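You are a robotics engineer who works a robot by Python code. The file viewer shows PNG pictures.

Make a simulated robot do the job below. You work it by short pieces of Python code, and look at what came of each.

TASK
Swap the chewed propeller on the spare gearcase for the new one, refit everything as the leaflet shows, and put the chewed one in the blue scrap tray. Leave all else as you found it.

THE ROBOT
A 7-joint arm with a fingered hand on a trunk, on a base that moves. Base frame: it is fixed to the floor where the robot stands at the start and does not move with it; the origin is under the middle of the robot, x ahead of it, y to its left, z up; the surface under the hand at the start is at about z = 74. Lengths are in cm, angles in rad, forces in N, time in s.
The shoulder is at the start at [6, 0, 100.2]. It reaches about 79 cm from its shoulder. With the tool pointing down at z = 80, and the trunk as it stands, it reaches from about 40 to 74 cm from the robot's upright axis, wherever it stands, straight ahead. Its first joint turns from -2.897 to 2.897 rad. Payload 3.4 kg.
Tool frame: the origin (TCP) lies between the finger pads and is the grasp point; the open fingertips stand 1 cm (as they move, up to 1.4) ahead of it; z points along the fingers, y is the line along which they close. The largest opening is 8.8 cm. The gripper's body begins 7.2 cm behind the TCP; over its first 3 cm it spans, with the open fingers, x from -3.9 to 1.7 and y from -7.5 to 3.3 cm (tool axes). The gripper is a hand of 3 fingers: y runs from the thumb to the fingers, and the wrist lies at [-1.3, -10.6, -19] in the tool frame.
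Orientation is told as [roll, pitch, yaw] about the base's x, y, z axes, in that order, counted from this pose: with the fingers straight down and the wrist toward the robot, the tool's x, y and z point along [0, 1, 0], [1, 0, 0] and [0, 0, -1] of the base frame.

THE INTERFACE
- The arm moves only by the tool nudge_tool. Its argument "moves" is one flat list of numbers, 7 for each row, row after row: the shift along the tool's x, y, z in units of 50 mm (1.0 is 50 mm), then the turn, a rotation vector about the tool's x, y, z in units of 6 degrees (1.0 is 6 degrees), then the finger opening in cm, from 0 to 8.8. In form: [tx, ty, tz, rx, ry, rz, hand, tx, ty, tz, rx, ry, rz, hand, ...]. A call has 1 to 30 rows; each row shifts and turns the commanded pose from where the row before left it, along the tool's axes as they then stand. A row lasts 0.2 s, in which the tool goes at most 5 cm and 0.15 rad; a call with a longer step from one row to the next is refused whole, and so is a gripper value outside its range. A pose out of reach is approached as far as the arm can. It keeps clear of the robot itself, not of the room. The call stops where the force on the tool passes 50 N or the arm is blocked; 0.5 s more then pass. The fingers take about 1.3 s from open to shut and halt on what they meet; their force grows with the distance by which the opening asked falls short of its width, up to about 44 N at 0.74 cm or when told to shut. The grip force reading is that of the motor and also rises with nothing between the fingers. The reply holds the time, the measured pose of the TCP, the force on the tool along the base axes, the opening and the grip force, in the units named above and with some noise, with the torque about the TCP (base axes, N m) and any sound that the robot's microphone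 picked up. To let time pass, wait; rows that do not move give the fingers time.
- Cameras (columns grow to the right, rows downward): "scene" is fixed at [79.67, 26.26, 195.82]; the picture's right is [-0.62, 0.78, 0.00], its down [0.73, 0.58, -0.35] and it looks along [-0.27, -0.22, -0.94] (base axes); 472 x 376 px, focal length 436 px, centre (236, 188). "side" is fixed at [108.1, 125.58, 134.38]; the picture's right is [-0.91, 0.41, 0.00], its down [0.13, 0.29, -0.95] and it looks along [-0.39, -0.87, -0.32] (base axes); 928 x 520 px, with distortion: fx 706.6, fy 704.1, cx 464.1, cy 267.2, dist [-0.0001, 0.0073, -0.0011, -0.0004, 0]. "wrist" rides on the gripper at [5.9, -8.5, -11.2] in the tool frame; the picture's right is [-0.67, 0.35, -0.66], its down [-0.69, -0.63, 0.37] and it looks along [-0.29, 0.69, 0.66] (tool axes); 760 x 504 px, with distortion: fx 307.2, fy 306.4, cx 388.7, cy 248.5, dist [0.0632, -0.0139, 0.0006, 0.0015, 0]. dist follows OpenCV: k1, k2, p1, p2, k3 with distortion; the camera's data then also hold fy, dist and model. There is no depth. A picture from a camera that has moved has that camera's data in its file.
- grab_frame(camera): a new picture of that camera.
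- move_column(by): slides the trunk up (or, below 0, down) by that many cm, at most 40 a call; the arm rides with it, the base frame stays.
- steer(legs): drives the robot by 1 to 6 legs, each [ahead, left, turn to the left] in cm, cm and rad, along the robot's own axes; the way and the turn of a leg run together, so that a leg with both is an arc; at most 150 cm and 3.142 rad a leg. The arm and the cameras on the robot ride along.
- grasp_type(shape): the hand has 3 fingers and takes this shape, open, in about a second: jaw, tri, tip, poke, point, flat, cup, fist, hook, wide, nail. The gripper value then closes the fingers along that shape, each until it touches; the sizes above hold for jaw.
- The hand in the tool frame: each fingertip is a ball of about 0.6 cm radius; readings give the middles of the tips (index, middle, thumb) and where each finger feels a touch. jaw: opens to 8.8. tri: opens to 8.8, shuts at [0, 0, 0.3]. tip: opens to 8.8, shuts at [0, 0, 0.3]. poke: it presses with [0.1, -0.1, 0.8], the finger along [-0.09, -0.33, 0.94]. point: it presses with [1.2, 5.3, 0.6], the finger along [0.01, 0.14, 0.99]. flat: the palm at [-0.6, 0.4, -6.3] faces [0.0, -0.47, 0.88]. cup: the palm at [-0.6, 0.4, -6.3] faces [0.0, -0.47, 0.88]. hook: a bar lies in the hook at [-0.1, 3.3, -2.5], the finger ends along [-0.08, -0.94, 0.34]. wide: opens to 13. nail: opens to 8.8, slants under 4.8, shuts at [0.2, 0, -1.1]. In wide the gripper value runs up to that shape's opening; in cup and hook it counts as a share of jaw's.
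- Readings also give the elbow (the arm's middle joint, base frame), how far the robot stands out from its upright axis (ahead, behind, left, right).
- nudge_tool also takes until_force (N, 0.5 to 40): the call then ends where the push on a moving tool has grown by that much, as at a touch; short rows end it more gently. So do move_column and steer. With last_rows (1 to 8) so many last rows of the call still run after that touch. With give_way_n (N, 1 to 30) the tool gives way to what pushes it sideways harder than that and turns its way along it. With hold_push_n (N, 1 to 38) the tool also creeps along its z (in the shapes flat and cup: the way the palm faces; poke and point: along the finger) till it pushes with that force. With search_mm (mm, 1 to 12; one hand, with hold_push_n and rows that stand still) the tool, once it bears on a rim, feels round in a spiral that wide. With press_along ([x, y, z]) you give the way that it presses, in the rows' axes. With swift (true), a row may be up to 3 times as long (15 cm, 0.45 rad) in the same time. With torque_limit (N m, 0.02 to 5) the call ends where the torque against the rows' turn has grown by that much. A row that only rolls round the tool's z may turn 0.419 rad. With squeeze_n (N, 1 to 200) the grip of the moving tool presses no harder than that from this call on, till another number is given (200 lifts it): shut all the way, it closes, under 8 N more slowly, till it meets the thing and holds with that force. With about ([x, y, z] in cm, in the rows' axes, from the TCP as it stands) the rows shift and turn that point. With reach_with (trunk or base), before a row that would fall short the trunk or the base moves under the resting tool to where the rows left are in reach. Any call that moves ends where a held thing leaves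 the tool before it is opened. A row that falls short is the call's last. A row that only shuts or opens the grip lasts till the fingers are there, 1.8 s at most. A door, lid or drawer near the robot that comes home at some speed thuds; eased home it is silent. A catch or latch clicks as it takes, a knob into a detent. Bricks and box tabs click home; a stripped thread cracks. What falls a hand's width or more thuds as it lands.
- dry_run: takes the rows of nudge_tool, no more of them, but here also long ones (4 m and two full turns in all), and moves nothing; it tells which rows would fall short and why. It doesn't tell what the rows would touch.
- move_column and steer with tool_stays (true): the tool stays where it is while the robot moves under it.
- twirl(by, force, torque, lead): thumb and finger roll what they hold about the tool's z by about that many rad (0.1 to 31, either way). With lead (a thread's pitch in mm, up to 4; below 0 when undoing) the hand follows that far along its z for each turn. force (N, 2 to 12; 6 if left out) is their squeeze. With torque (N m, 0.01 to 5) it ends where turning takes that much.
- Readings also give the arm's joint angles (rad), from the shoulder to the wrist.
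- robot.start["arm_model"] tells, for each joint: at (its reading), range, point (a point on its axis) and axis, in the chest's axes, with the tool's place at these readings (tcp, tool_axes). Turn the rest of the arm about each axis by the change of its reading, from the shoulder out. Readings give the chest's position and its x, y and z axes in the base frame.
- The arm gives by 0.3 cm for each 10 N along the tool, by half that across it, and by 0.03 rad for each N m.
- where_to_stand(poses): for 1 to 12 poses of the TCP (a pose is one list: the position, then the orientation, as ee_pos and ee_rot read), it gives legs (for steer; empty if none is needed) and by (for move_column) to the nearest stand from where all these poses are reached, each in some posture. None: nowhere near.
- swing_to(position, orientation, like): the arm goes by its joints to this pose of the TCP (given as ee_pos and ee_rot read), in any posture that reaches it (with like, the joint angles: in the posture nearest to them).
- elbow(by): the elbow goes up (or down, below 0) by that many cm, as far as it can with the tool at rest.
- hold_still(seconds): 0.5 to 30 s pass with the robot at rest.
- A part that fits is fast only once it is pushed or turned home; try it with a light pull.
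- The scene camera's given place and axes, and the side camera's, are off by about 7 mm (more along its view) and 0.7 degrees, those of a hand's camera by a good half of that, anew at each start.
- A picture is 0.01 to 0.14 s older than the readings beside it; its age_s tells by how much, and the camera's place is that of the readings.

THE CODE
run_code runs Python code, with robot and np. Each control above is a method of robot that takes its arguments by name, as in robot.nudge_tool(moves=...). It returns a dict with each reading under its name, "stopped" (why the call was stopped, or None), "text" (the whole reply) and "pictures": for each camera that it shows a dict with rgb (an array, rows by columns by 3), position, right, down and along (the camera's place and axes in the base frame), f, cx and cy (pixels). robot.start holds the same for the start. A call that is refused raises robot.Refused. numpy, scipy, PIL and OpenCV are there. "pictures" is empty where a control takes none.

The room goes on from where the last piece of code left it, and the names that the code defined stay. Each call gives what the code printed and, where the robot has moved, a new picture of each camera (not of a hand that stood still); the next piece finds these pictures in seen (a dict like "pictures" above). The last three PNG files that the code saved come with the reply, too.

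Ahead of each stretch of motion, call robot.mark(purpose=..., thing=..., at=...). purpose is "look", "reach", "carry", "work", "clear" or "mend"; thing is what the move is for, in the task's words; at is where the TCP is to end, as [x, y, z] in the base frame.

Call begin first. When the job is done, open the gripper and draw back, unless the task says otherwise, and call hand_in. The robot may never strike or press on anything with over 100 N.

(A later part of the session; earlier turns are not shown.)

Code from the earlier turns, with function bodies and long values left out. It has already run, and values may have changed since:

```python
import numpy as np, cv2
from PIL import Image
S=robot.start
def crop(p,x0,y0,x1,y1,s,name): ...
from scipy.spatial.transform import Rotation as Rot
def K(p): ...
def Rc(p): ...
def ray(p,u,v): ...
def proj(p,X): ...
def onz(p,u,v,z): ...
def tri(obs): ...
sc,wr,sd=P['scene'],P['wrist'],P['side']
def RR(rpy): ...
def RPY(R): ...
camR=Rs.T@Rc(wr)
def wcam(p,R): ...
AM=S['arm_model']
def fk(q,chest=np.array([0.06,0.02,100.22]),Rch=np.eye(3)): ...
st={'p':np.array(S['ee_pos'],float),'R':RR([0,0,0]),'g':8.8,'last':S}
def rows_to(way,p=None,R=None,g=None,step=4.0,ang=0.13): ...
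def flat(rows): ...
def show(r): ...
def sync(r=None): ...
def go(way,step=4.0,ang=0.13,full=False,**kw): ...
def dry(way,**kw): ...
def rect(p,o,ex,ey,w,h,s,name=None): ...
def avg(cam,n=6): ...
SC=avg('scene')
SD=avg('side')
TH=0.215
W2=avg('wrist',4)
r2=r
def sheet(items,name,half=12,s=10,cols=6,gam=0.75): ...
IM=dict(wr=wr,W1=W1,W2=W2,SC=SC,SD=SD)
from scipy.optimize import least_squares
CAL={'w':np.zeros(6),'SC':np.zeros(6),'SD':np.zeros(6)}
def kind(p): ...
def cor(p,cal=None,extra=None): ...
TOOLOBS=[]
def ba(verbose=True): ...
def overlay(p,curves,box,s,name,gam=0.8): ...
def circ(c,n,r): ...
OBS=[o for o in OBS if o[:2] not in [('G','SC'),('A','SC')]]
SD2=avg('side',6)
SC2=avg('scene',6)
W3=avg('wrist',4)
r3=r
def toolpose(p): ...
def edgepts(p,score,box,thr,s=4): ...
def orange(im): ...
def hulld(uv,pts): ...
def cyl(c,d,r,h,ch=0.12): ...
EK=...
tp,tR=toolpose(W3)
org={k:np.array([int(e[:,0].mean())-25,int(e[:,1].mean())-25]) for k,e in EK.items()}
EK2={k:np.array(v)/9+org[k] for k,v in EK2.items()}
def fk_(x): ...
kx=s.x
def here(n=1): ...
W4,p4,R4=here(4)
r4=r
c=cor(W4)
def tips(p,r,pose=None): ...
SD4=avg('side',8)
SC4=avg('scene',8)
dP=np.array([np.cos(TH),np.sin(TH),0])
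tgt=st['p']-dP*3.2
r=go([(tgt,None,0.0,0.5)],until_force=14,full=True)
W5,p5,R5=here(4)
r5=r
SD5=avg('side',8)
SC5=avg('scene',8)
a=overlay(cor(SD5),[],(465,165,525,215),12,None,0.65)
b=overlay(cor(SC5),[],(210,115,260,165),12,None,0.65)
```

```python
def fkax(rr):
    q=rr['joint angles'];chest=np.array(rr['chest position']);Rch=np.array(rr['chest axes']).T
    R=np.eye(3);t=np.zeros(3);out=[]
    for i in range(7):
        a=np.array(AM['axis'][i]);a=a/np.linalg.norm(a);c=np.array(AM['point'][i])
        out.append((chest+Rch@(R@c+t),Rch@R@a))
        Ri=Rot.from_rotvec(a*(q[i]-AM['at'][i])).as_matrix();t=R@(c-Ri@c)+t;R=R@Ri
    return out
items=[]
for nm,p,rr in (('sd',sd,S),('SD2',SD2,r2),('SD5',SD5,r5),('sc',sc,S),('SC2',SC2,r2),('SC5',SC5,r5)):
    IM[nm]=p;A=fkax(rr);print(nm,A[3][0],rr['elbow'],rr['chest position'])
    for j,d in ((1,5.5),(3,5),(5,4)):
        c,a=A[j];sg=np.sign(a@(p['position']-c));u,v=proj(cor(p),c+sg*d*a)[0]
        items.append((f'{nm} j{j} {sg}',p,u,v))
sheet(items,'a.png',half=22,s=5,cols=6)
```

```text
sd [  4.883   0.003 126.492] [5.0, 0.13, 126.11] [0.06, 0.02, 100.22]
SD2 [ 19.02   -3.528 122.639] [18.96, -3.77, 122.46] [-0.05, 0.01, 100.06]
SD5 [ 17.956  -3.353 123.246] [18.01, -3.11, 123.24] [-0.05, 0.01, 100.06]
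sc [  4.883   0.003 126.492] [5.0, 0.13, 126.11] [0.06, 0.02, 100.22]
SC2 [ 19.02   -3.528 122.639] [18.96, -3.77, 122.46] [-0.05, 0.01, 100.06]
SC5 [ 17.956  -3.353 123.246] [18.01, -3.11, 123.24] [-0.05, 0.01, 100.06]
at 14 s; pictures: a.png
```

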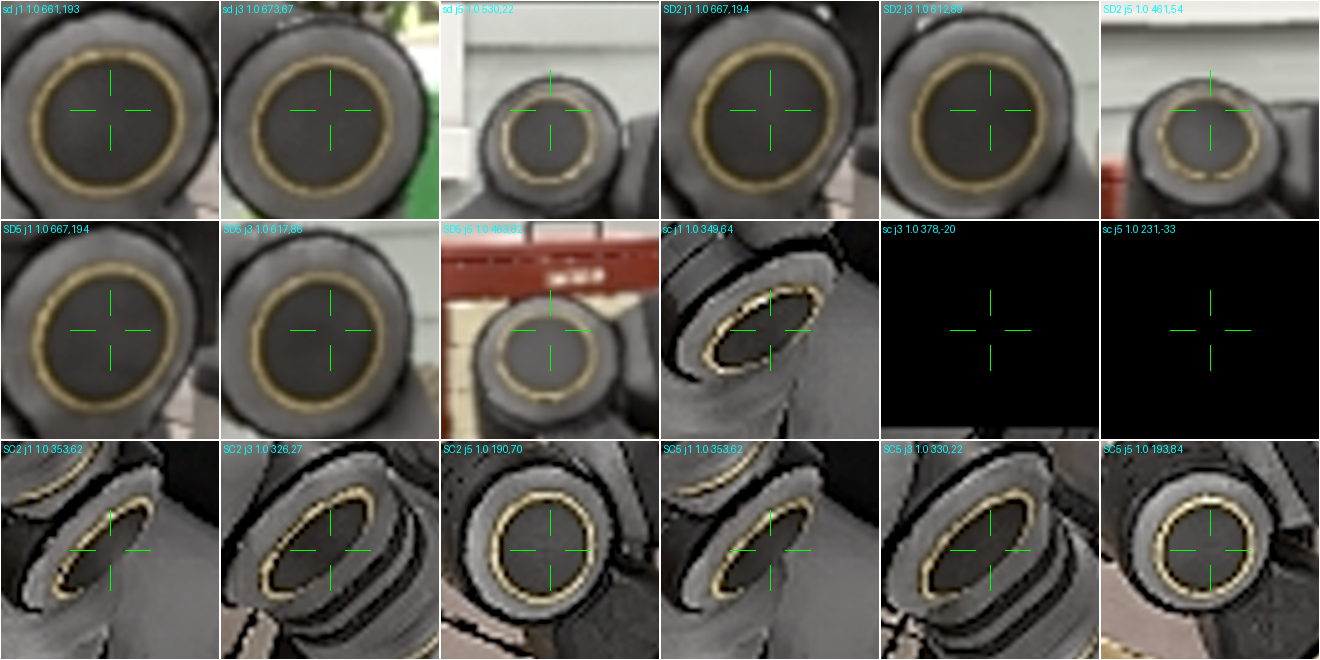

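```python
IM['W5']=W5;IM['W4']=W4
RD={'sd':S,'SD2':r2,'SD5':r5,'sc':S,'SC2':r2,'SC5':r5}
RING=[('sd',1,660.5,195.5),('sd',3,671.5,70.1),('sd',5,529.3,27.7),('SD2',1,666.3,195.6),('SD2',3,609.8,91.7),('SD2',5,460.5,59.2),('SD5',1,666,195.7),('SD5',3,614.3,88.4),('SD5',5,462.3,87.2),
('sc',1,347.7,64),('SC2',1,351.8,61.6),('SC2',3,323.5,25.7),('SC2',5,188.7,69.7),('SC5',3,327.5,20.6),('SC5',5,192.1,83.9)]
AX={k:fkax(v) for k,v in RD.items()}
OBS=[o for o in OBS if o[0] not in('kface','knob')]+[('top','W5',459.7,367.5)]
def ba(verbose=True):
    names=sorted({o[0] for o in OBS});ims=sorted({o[1] for o in OBS if kind(IM[o[1]])=='w'})
    X0=np.array([tri([(IM[b],u,v) for a,b,u,v in OBS if a==n])[0] for n in names]);n0=21+6*len(ims)
    def f(x,ret=False):
        cal={'w':x[:6],'SC':x[6:12],'SD':x[12:18]};D={1:x[18],3:x[19],5:x[20]};E=x[21:n0].reshape(-1,6);X=x[n0:].reshape(-1,3)
        C={k:cor(IM[k],cal,E[ims.index(k)] if k in ims else None) for k in {o[1] for o in OBS}|set(RD)}
        e=np.array([proj(C[b],X[names.index(a)])[0]-[u,v] for a,b,u,v in OBS])
        g=np.array([proj(C[k],AX[k][j][0]+D[j]*AX[k][j][1])[0]-[u,v] for k,j,u,v in RING])
        if ret: return cal,dict(zip(names,X)),e,g
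        t=[(proj(cor(p,cal),Xk)[0]-[u,v])/s for p,Xk,u,v,s in TOOLOBS]
        return np.concatenate([e.ravel()/0.6,g.ravel()/1.0,np.ravel(t),x[:3]/.3,x[3:6]/.005,x[6:9]/.5,x[9:12]/.008,x[12:15]/.5,x[15:18]/.008,(E/[.02,.02,.02,.0005,.0005,.0005]).ravel()])
    s=least_squares(f,np.concatenate([np.zeros(18),[5.5,5,4],np.zeros(6*len(ims)),X0.ravel()]),loss='soft_l1',f_scale=2)
    cal,X,e,g=f(s.x,True);CAL.update(cal)
    if verbose:
        print(cal,s.x[18:21]);print('rms',e.std(),[(o[:2],x.round(1)) for o,x in zip(OBS,e) if np.abs(x).max()>1.2]);print('rings',g.round(1).tolist());print({k:v.round(2).tolist() for k,v in X.items()})
        print('sd',np.sqrt(np.diag(np.linalg.inv(s.jac.T@s.jac)))[:6],'wrist shift in tool',camR@cal['w'][:3])
    return X
PT=ba()
ims=[]
for w,rr,box in ((wr,S,(370,200,450,280)),(wr,S,(285,370,365,450)),(W2,r2,(355,235,435,315)),(W2,r2,(315,310,395,390)),(W3,r3,(355,235,435,315)),(W3,r3,(315,310,395,390))):
    c=cor(w);ims.append(np.array(overlay(c,tips(c,rr,toolpose(w)),box,6,None,0.6)))
Image.fromarray(np.vstack([np.hstack(ims[0::2]),np.hstack(ims[1::2])])).save('a.png')
```

```text
{'w': array([ 0.334, -0.037, -0.139,  0.005, -0.003, -0.   ]), 'SC': array([-0.135, -0.045, -0.786, -0.008, -0.013, -0.008]), 'SD': array([-0.188,  0.107, -0.305,  0.001, -0.007, -0.   ])} [5.187 4.056 3.013]
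rms 0.4332872751362592 [(('A', 'W2'), array([-2.3, -0.6])), (('D', 'W2'), array([1.3, 0.8]))]
rings [[-0.6, -0.3], [-0.1, -0.4], [0.5, -0.7], [-0.3, 0.2], [-0.0, -0.5], [0.1, 0.1], [-0.2, 0.1], [0.3, -0.4], [0.2, -0.6], [0.1, 0.0], [0.1, 0.4], [-0.1, -0.1], [-0.5, 0.2], [-0.0, 0.2], [-0.4, -0.5]]
{'A': [36.4, 13.9, 74.36], 'B': [50.91, 17.71, 100.23], 'C': [40.35, 58.09, 100.34], 'D': [25.91, 54.56, 74.3], 'E': [54.87, 18.8, 74.11], 'F': [41.4, 3.79, 75.47], 'G': [45.16, -11.63, 75.18], 'H': [39.43, -5.03, 87.22], 'I': [44.65, 59.4, 74.33], 'blk': [41.3, -22.61, 76.9], 'new': [66.66, 48.0, 80.8], 'top': [49.06, -2.48, 104.26]}
sd [0.094 0.093 0.097 0.002 0.002 0.002] wrist shift in tool [-0.159  0.043 -0.324]
at 14 s; pictures: a.png
```

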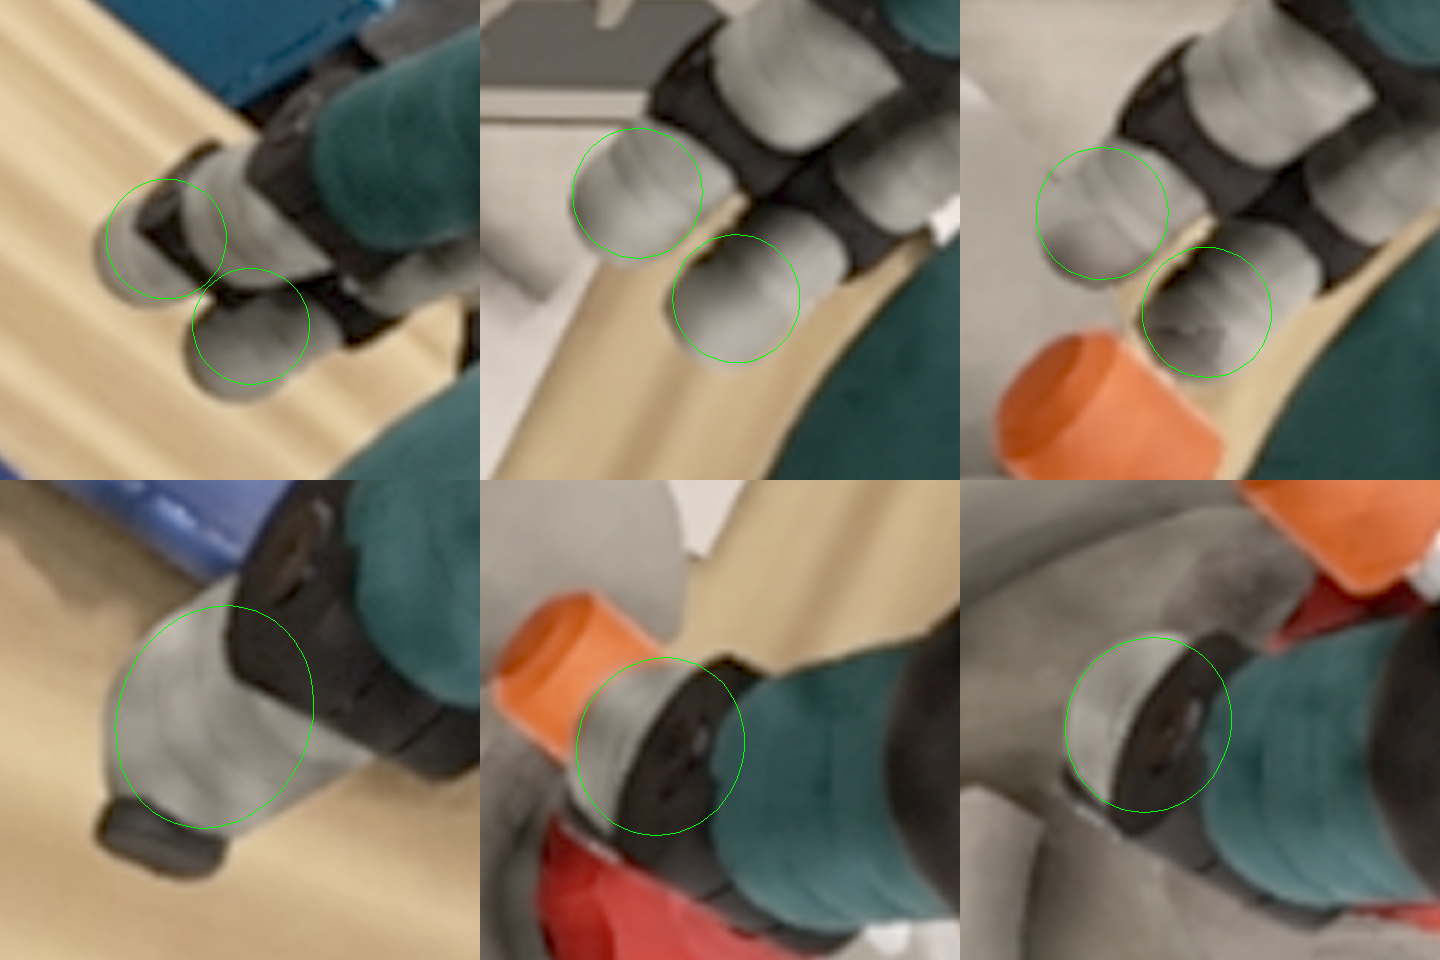

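```python
for w,rr,offs in ((wr,S,[(-11,7),(-9,15),(-8,4)]),(W2,r2,[(-2,3),(-6,5),(-6,2)]),(W3,r3,[(0,7),(-3,2),(-1,-2)])):
    tp_,tR_=toolpose(w)
    for t,o in zip(rr['fingertips'],offs):
        X=tp_+tR_@t;uv=proj(cor(w),X)[0]+np.array(o)/6;TOOLOBS.append((w,X,uv[0],uv[1],1.2))
PT=ba()
def knobm(c,d,r=0.75,a=0.62,b=0.62,e=0.2):
    d=np.array(d,float)/np.linalg.norm(d);c=np.array(c)
    return [circ(c+d*(a+.08),d,r-.08),circ(c+d*a,d,r),circ(c-d*b,d,r),circ(c-d*(b+e),d,r-e)]
def fk_(x): 
    d=[np.cos(x[5]),np.sin(x[5]),x[7]]
    return np.concatenate([hulld(proj(cor(IM[k]),np.vstack(knobm(x[:3],d,x[3],x[4],x[4],x[6]))),e) for k,e in EK2.items()]+[[(x[5]-TH)/0.02,x[7]/.05]])
s=least_squares(fk_,[45.9,-3.3,102.9,.75,.6,TH,.2,0.001],loss='soft_l1',f_scale=.5,x_scale=.1,diff_step=1e-3);print(s.x,np.std(s.fun));kx=s.x
ims=[overlay(cor(IM[k]),knobm(kx[:3],[np.cos(kx[5]),np.sin(kx[5]),kx[7]],kx[3],kx[4],kx[4],kx[6]),(*org[k],*(org[k]+50)),9,None) for k,e in EK.items()]
Image.fromarray(np.hstack([np.array(i) for i in ims])).save('a.png')
print('knob in tool at grip',R4.T@(kx[:3]-p4))
print('tip',tri([(cor(W5),461.3,386.7),(cor(wr),214.5,128.9),(cor(W2),383.5,387.2)]))
overlay(cor(W5),[],(410,340,480,400),16,'b.png',1.0);
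```

```text
{'w': array([ 0.376, -0.082, -0.206,  0.005, -0.003, -0.001]), 'SC': array([-0.087, -0.043, -0.817, -0.008, -0.013, -0.009]), 'SD': array([-0.05 , -0.02 , -0.328,  0.   , -0.008, -0.   ])} [5.153 4.031 3.045]
rms 0.4323305082087251 [(('A', 'W2'), array([-2.3, -0.6])), (('C', 'SC'), array([ 1.2, -0.5])), (('D', 'W2'), array([1.2, 0.9]))]
rings [[-0.6, -0.2], [-0.1, -0.3], [0.5, -0.7], [-0.4, 0.3], [-0.0, -0.4], [0.1, 0.1], [-0.2, 0.2], [0.3, -0.3], [0.2, -0.6], [0.1, 0.0], [0.0, 0.4], [-0.1, -0.0], [-0.4, 0.2], [-0.0, 0.2], [-0.3, -0.5]]
{'A': [36.38, 13.91, 74.42], 'B': [50.9, 17.74, 100.29], 'C': [40.29, 58.11, 100.41], 'D': [25.86, 54.57, 74.36], 'E': [54.86, 18.83, 74.15], 'F': [41.4, 3.8, 75.51], 'G': [45.16, -11.63, 75.23], 'H': [39.42, -5.02, 87.29], 'I': [44.59, 59.41, 74.39], 'blk': [41.32, -22.63, 76.9], 'new': [66.61, 48.04, 80.87], 'top': [49.07, -2.44, 104.31]}
sd [0.031 0.042 0.06  0.002 0.001 0.001] wrist shift in tool [-0.137  0.04  -0.412]
[ 46.156  -3.13  103.194   0.727   0.675   0.215   0.153  -0.   ] 0.5207932575038411
knob in tool at grip [-0.143  0.152 -0.305]
tip (array([ 50.49,  -2.23, 103.33]), [0.02, 0.03, 0.04])
at 14 s; pictures: a.png, b.png
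```

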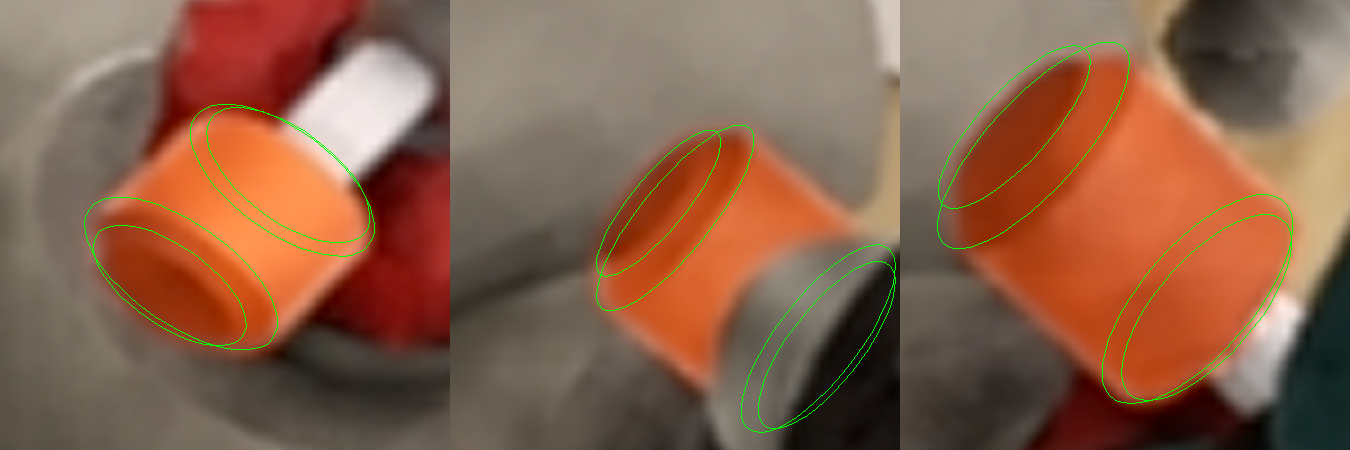

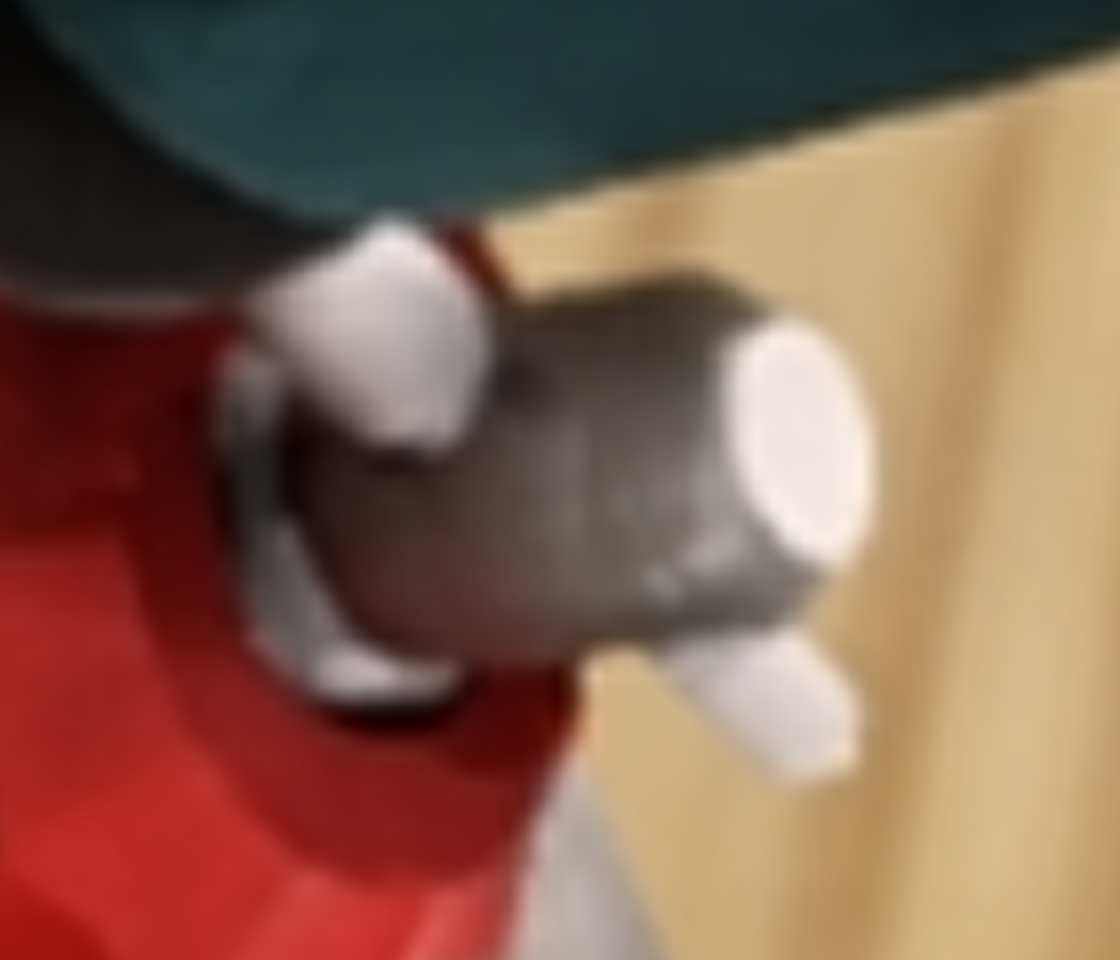

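```python
TH=0.21;YP=TH+np.pi/2;dP=np.array([np.cos(TH),np.sin(TH),0]);tP=np.array([-np.sin(TH),np.cos(TH),0])
st['p']=p5.copy();st['R']=R5.copy()
tgt=np.array([46.24,-3.03,103.45])
robot.mark(purpose='mend',thing='cross pin',at=list(tgt))
r=go([(None,None,3.0),(tgt,[0,0,YP],3.0,0.9),(None,None,3.0),(None,None,0.0)],squeeze_n=36,full=True)
W6,p6,R6=here(4);r6=r;print(p6,RPY(R6),st['p'])
c=cor(W6);overlay(c,tips(c,r6,(p6,R6))+knobm(kx[:3],dP,kx[3],kx[4],kx[4],kx[6]),(320,250,440,370),8,'a.png');
```

```text
clock: 17.2
ee_pos: [46.31, -2.89, 103.31]
ee_rot: [0.0, 0.002, 1.78]
force: [0.9, -1.7, -0.8]
mean force: [0.13, 0.13, -0.19]
moment: [0.0, 0.0, -0.02]
grip_width: 0.71
grasp_force: 36.3
shape: jaw
fingertips: [[0.47, 0.65, 0.29], [-0.93, 0.37, 0.31], [0.02, -1.18, 0.24]]
touch: [[0.53, 0.38, 0.12], [-0.87, 0.07, 0.05], [-0.01, -0.81, -0.03]]
joint angles: [0.234, 0.452, -0.082, 1.222, 0.6, 1.789, -2.056]
elbow: [19.74, -3.87, 121.98]
joints allow a turn about the tool's z of: [4.014, -0.349]
trunk travel left (down, up): [-47.5, 11.5]
robot x, y, heading: [-0.07, 0.12, -0.002]
stands out: [54.6, 24.5, 24.0, 23.7]
chest position: [-0.04, 0.01, 100.06]
chest axes: [[1.0, 0.0, 0.0001], [0.0, 1.0, -0.0004], [-0.0001, 0.0004, 1.0]]
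[ 46.371  -3.076 103.4  ] [ 0.002 -0.001  1.778] [ 46.24  -3.03 103.45]
at 17 s; pictures: scene, wrist, side, a.png
```

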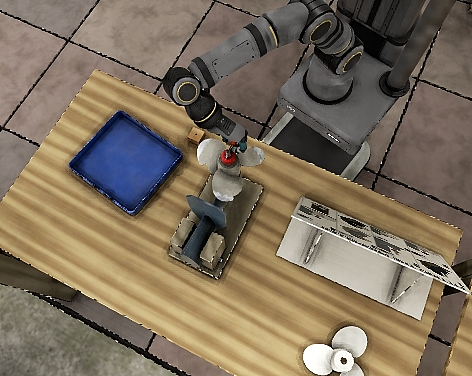

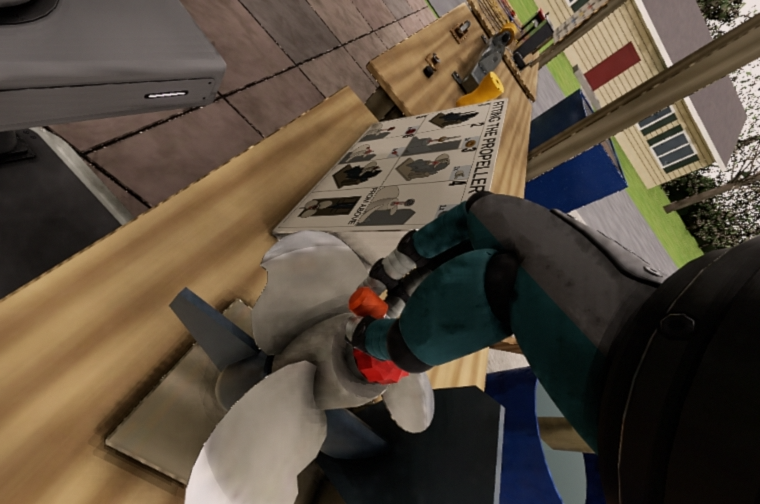

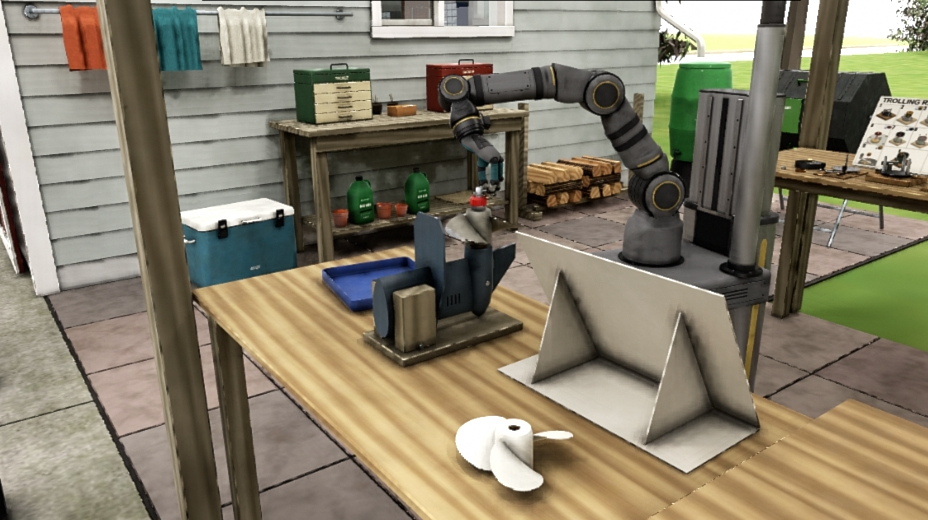

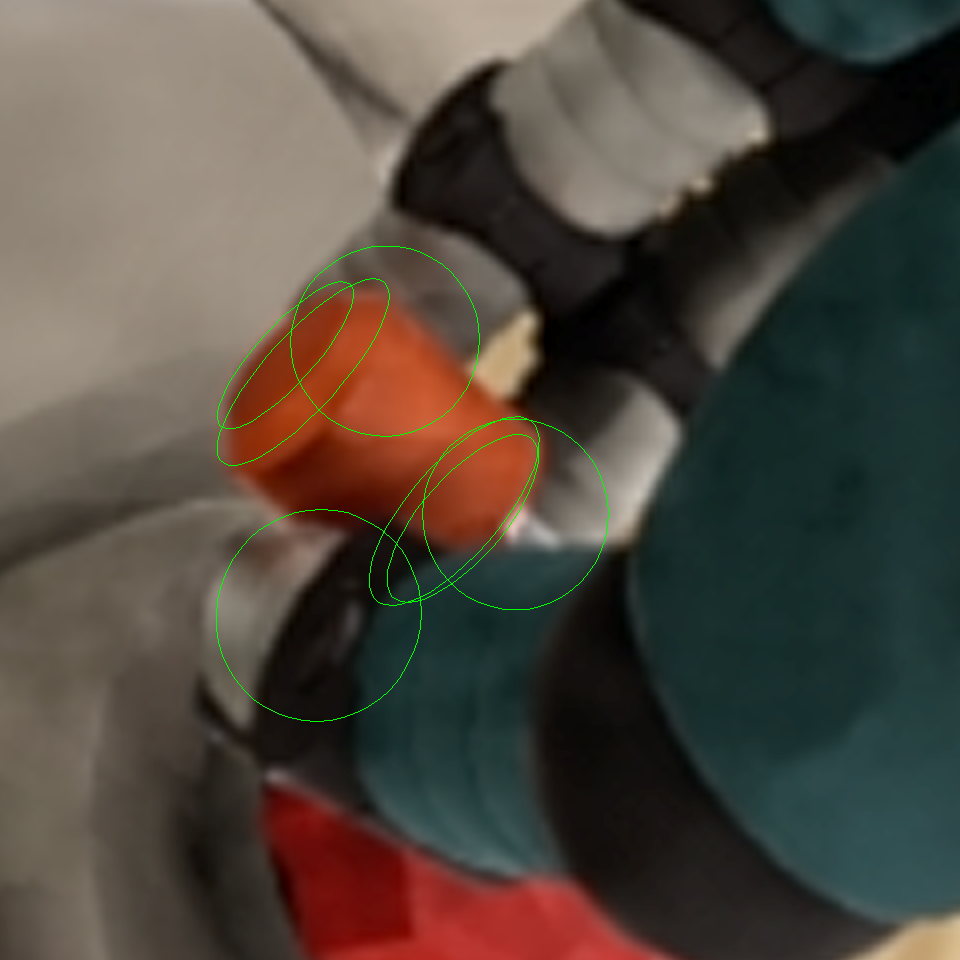

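```python
robot.mark(purpose='work',thing='cross pin',at=list(st['p']-dP*3.2))
r=go([(st['p']-dP*0.9,None,0.0,0.3)],until_force=22,full=True)
W7,p7,R7=here(4);r7=r;print(p7,RPY(R7),st['p'])
c=cor(W7);overlay(c,knobm(kx[:3],dP,kx[3],kx[4],kx[4],kx[6])+[np.array([[50.49,-2.23,103.33]])],(330,260,490,420),6,'a.png');
```

```text
clock: 18.4
ee_pos: [46.14, -3.05, 102.72]
ee_rot: [0.004, 0.002, 1.775]
force: [15.9, 0.5, -8.0]
moment: [0.0, 0.08, -0.14]
grip_width: 0.07
grasp_force: 36.0
shape: jaw
fingertips: [[0.5, 0.26, 0.07], [-0.9, -0.26, 0.03], [-0.09, -0.45, -0.01]]
touch: [[0.46, 0.61, -0.61], [-0.5, 0.65, -0.78], [-0.18, -0.54, -0.61]]
joint angles: [0.237, 0.428, -0.086, 1.272, 0.595, 1.768, -2.072]
elbow: [19.35, -3.72, 122.45]
joints allow a turn about the tool's z of: [4.014, -0.349]
trunk travel left (down, up): [-47.5, 11.5]
robot x, y, heading: [-0.05, 0.12, -0.002]
stands out: [54.4, 24.5, 24.0, 23.7]
chest position: [0.3, 0.14, 100.13]
chest axes: [[1.0, 0.0001, -0.0029], [-0.0001, 1.0, -0.0003], [0.0029, 0.0003, 1.0]]
[ 46.08   -3.262 102.812] [0.004 0.002 1.774] [ 45.36   -3.218 103.45 ]
at 18 s; pictures: scene, wrist, side, a.png
```

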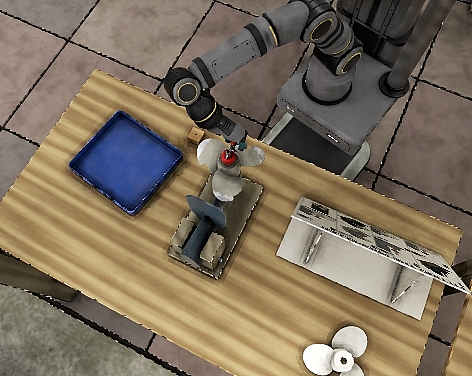

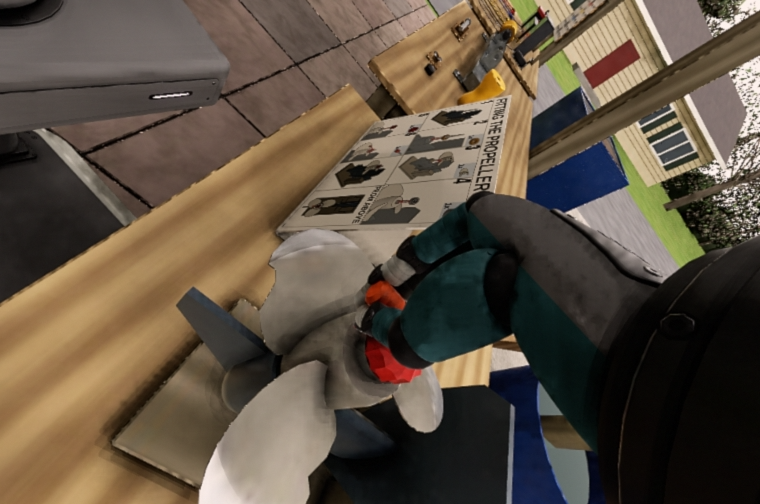

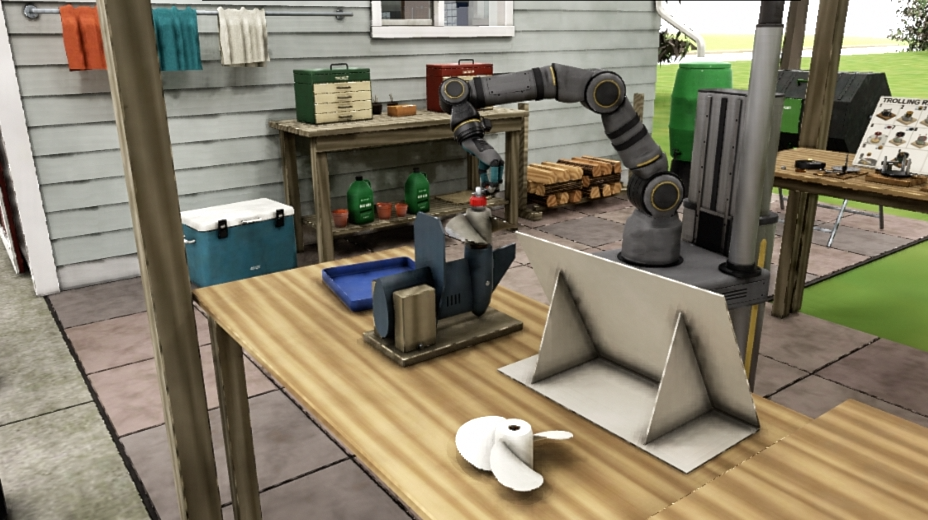

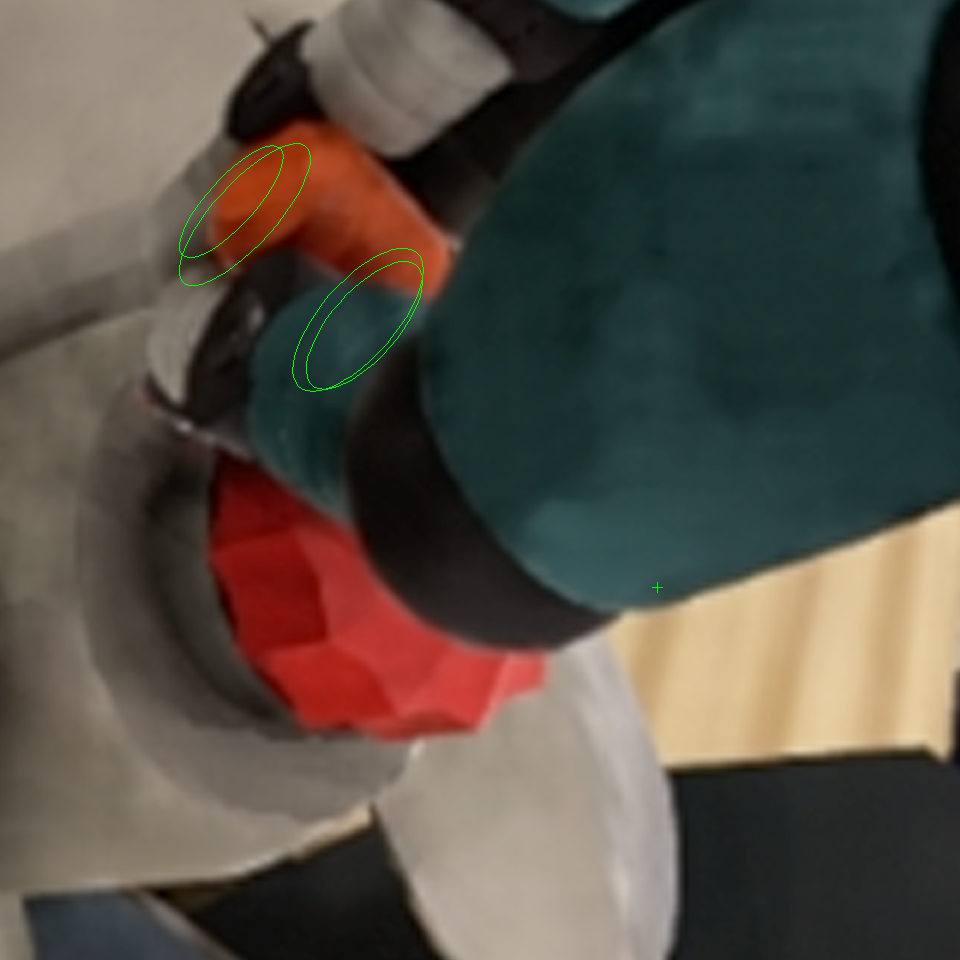

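```python
r=go([(st['p']+np.array([0,0,-0.5]),None,0.0,0.25),(None,None,0.0),(None,None,0.0)],full=True)
W8,p8,R8=here(4);r8=r;print(p8,RPY(R8),st['p'])
c=cor(W8);overlay(c,knobm(kx[:3],dP,kx[3],kx[4],kx[4],kx[6])+[np.array([[50.49,-2.23,103.33]])],(330,260,490,420),6,'a.png');
```

```text
clock: 19.3
ee_pos: [45.92, -3.08, 102.61]
ee_rot: [0.003, 0.002, 1.775]
force: [13.8, 0.5, -0.2]
mean force: [13.71, 0.05, -1.1]
moment: [-0.04, 0.12, -0.11]
grip_width: 0.04
grasp_force: 35.7
shape: jaw
fingertips: [[0.43, 0.21, 0.21], [-0.84, -0.34, 0.05], [-0.09, -0.45, -0.01]]
touch: [[0.62, 0.7, -1.15], [-0.64, 0.75, -0.81], [-0.04, -0.51, -0.7]]
joint angles: [0.237, 0.424, -0.084, 1.283, 0.593, 1.761, -2.079]
elbow: [19.29, -3.31, 122.4]
joints allow a turn about the tool's z of: [4.189, -0.524]
trunk travel left (down, up): [-47.5, 11.5]
robot x, y, heading: [-0.07, 0.12, -0.002]
stands out: [54.2, 24.5, 24.0, 23.7]
chest position: [0.14, -0.01, 100.16]
chest axes: [[1.0, 0.0, -0.0023], [0.0, 1.0, -0.0004], [0.0023, 0.0004, 1.0]]
[ 45.805  -3.168 102.514] [0.005 0.001 1.773] [ 45.36   -3.218 102.95 ]
at 19 s; pictures: scene, wrist, side, a.png
```

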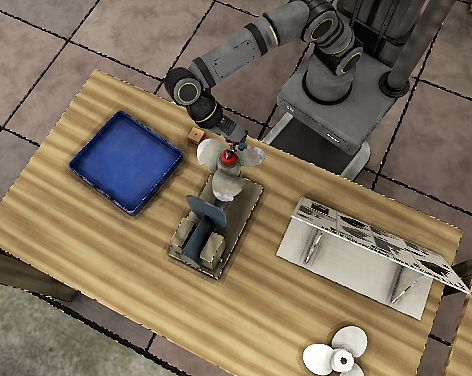

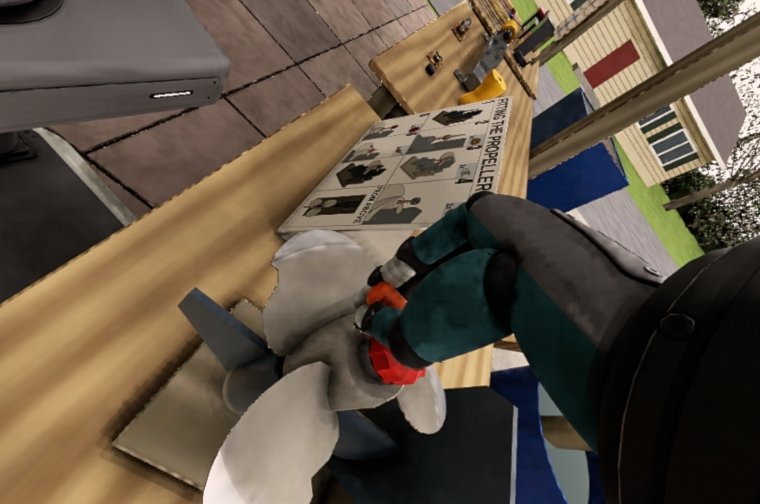

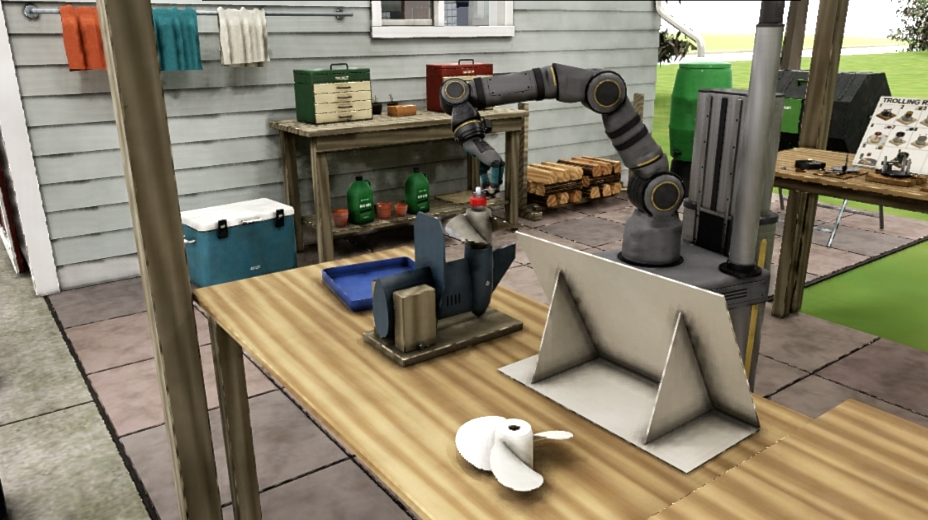

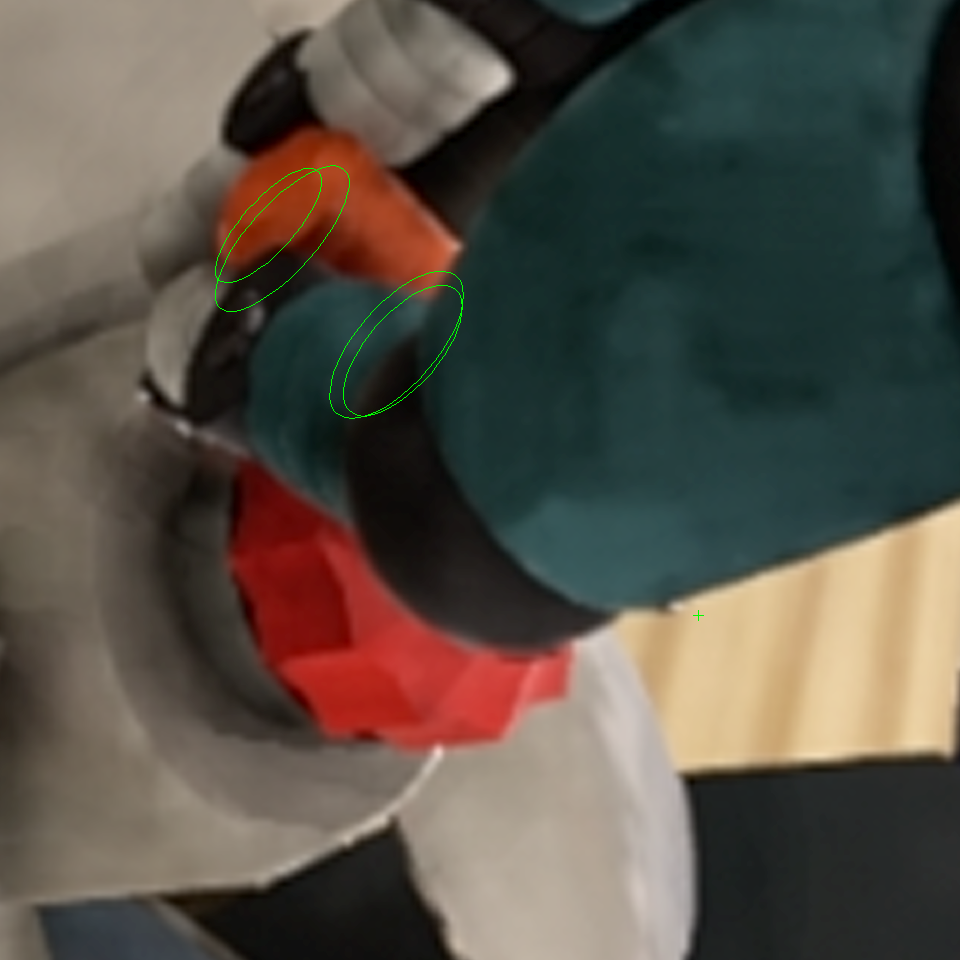

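```python
r=go([(st['p']-dP*0.9-tP*0.12,None,0.0,0.3),(None,None,0.0),(None,None,0.0)],until_force=10,full=True)
W9,p9,R9=here(4);r9=r;print(p9,RPY(R9),st['p'])
c=cor(W9);overlay(c,knobm(kx[:3],dP,kx[3],kx[4],kx[4],kx[6])+[np.array([[50.49,-2.23,103.33]])],(330,260,490,420),6,'a.png');
```

```text
clock: 21.2
ee_pos: [44.62, -3.47, 102.56]
ee_rot: [0.001, 0.003, 1.78]
force: [-1.9, 0.9, -1.4]
mean force: [6.27, 0.41, -1.29]
moment: [0.01, 0.04, 0.04]
grip_width: 0.0
grasp_force: 36.0
shape: jaw
fingertips: [[0.45, -0.19, 0.16], [-0.95, -0.28, 0.11], [-0.13, -0.09, -0.09]]
touch: [[0.2, 0.56, -1.31], [-1.03, 0.82, -1.09], -]
joint angles: [0.246, 0.387, -0.087, 1.339, 0.585, 1.758, -2.101]
elbow: [18.48, -3.13, 122.86]
joints allow a turn about the tool's z of: [4.189, -0.524]
trunk travel left (down, up): [-47.5, 11.5]
robot x, y, heading: [-0.09, 0.12, -0.002]
stands out: [53.0, 24.5, 24.0, 23.7]
chest position: [0.03, 0.09, 100.05]
chest axes: [[1.0, 0.0, -0.0001], [0.0, 1.0, -0.0004], [0.0001, 0.0004, 1.0]]
[ 44.618  -3.501 102.632] [0.002 0.001 1.78 ] [ 44.505  -3.523 102.95 ]
at 21 s; pictures: scene, wrist, side, a.png
```

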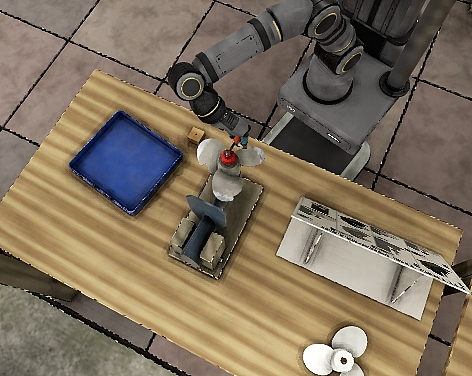

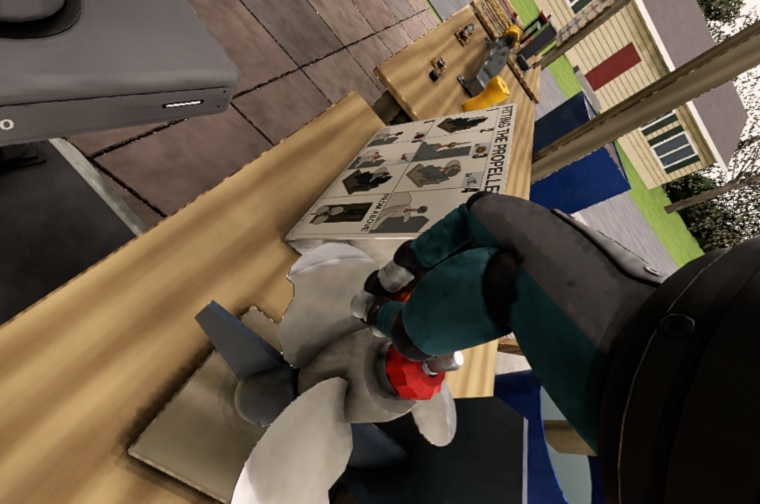

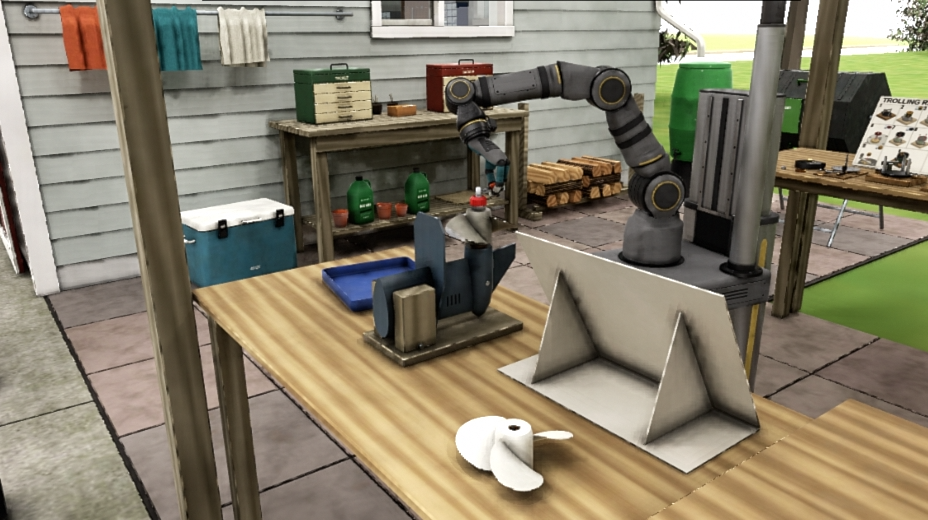

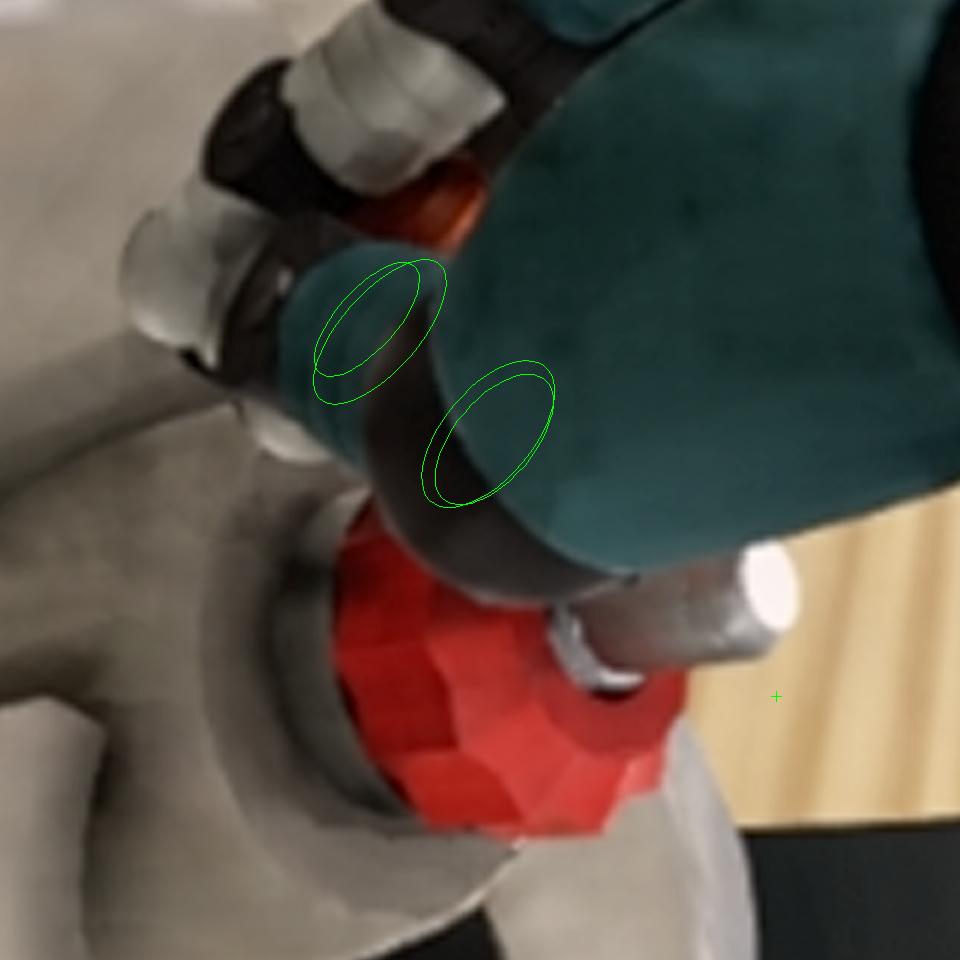

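```python
SD9=avg('side',8);SC9=avg('scene',8)
pinhome=knobm(kx[:3],dP,kx[3],kx[4],kx[4],kx[6])+[np.array([[50.49,-2.23,103.33]])]
a=overlay(cor(SD9),[],(465,165,525,215),12,None,0.65);b=overlay(cor(SC9),[],(210,115,260,165),12,None,0.65)
a2=overlay(cor(SD9),pinhome,(465,165,525,215),12,None,0.65);b2=overlay(cor(SC9),pinhome,(210,115,260,165),12,None,0.65)
Image.fromarray(np.vstack([np.hstack([a,b]),np.hstack([a2,b2])])).save('a.png')
```

```text
at 21 s; pictures: a.png
```

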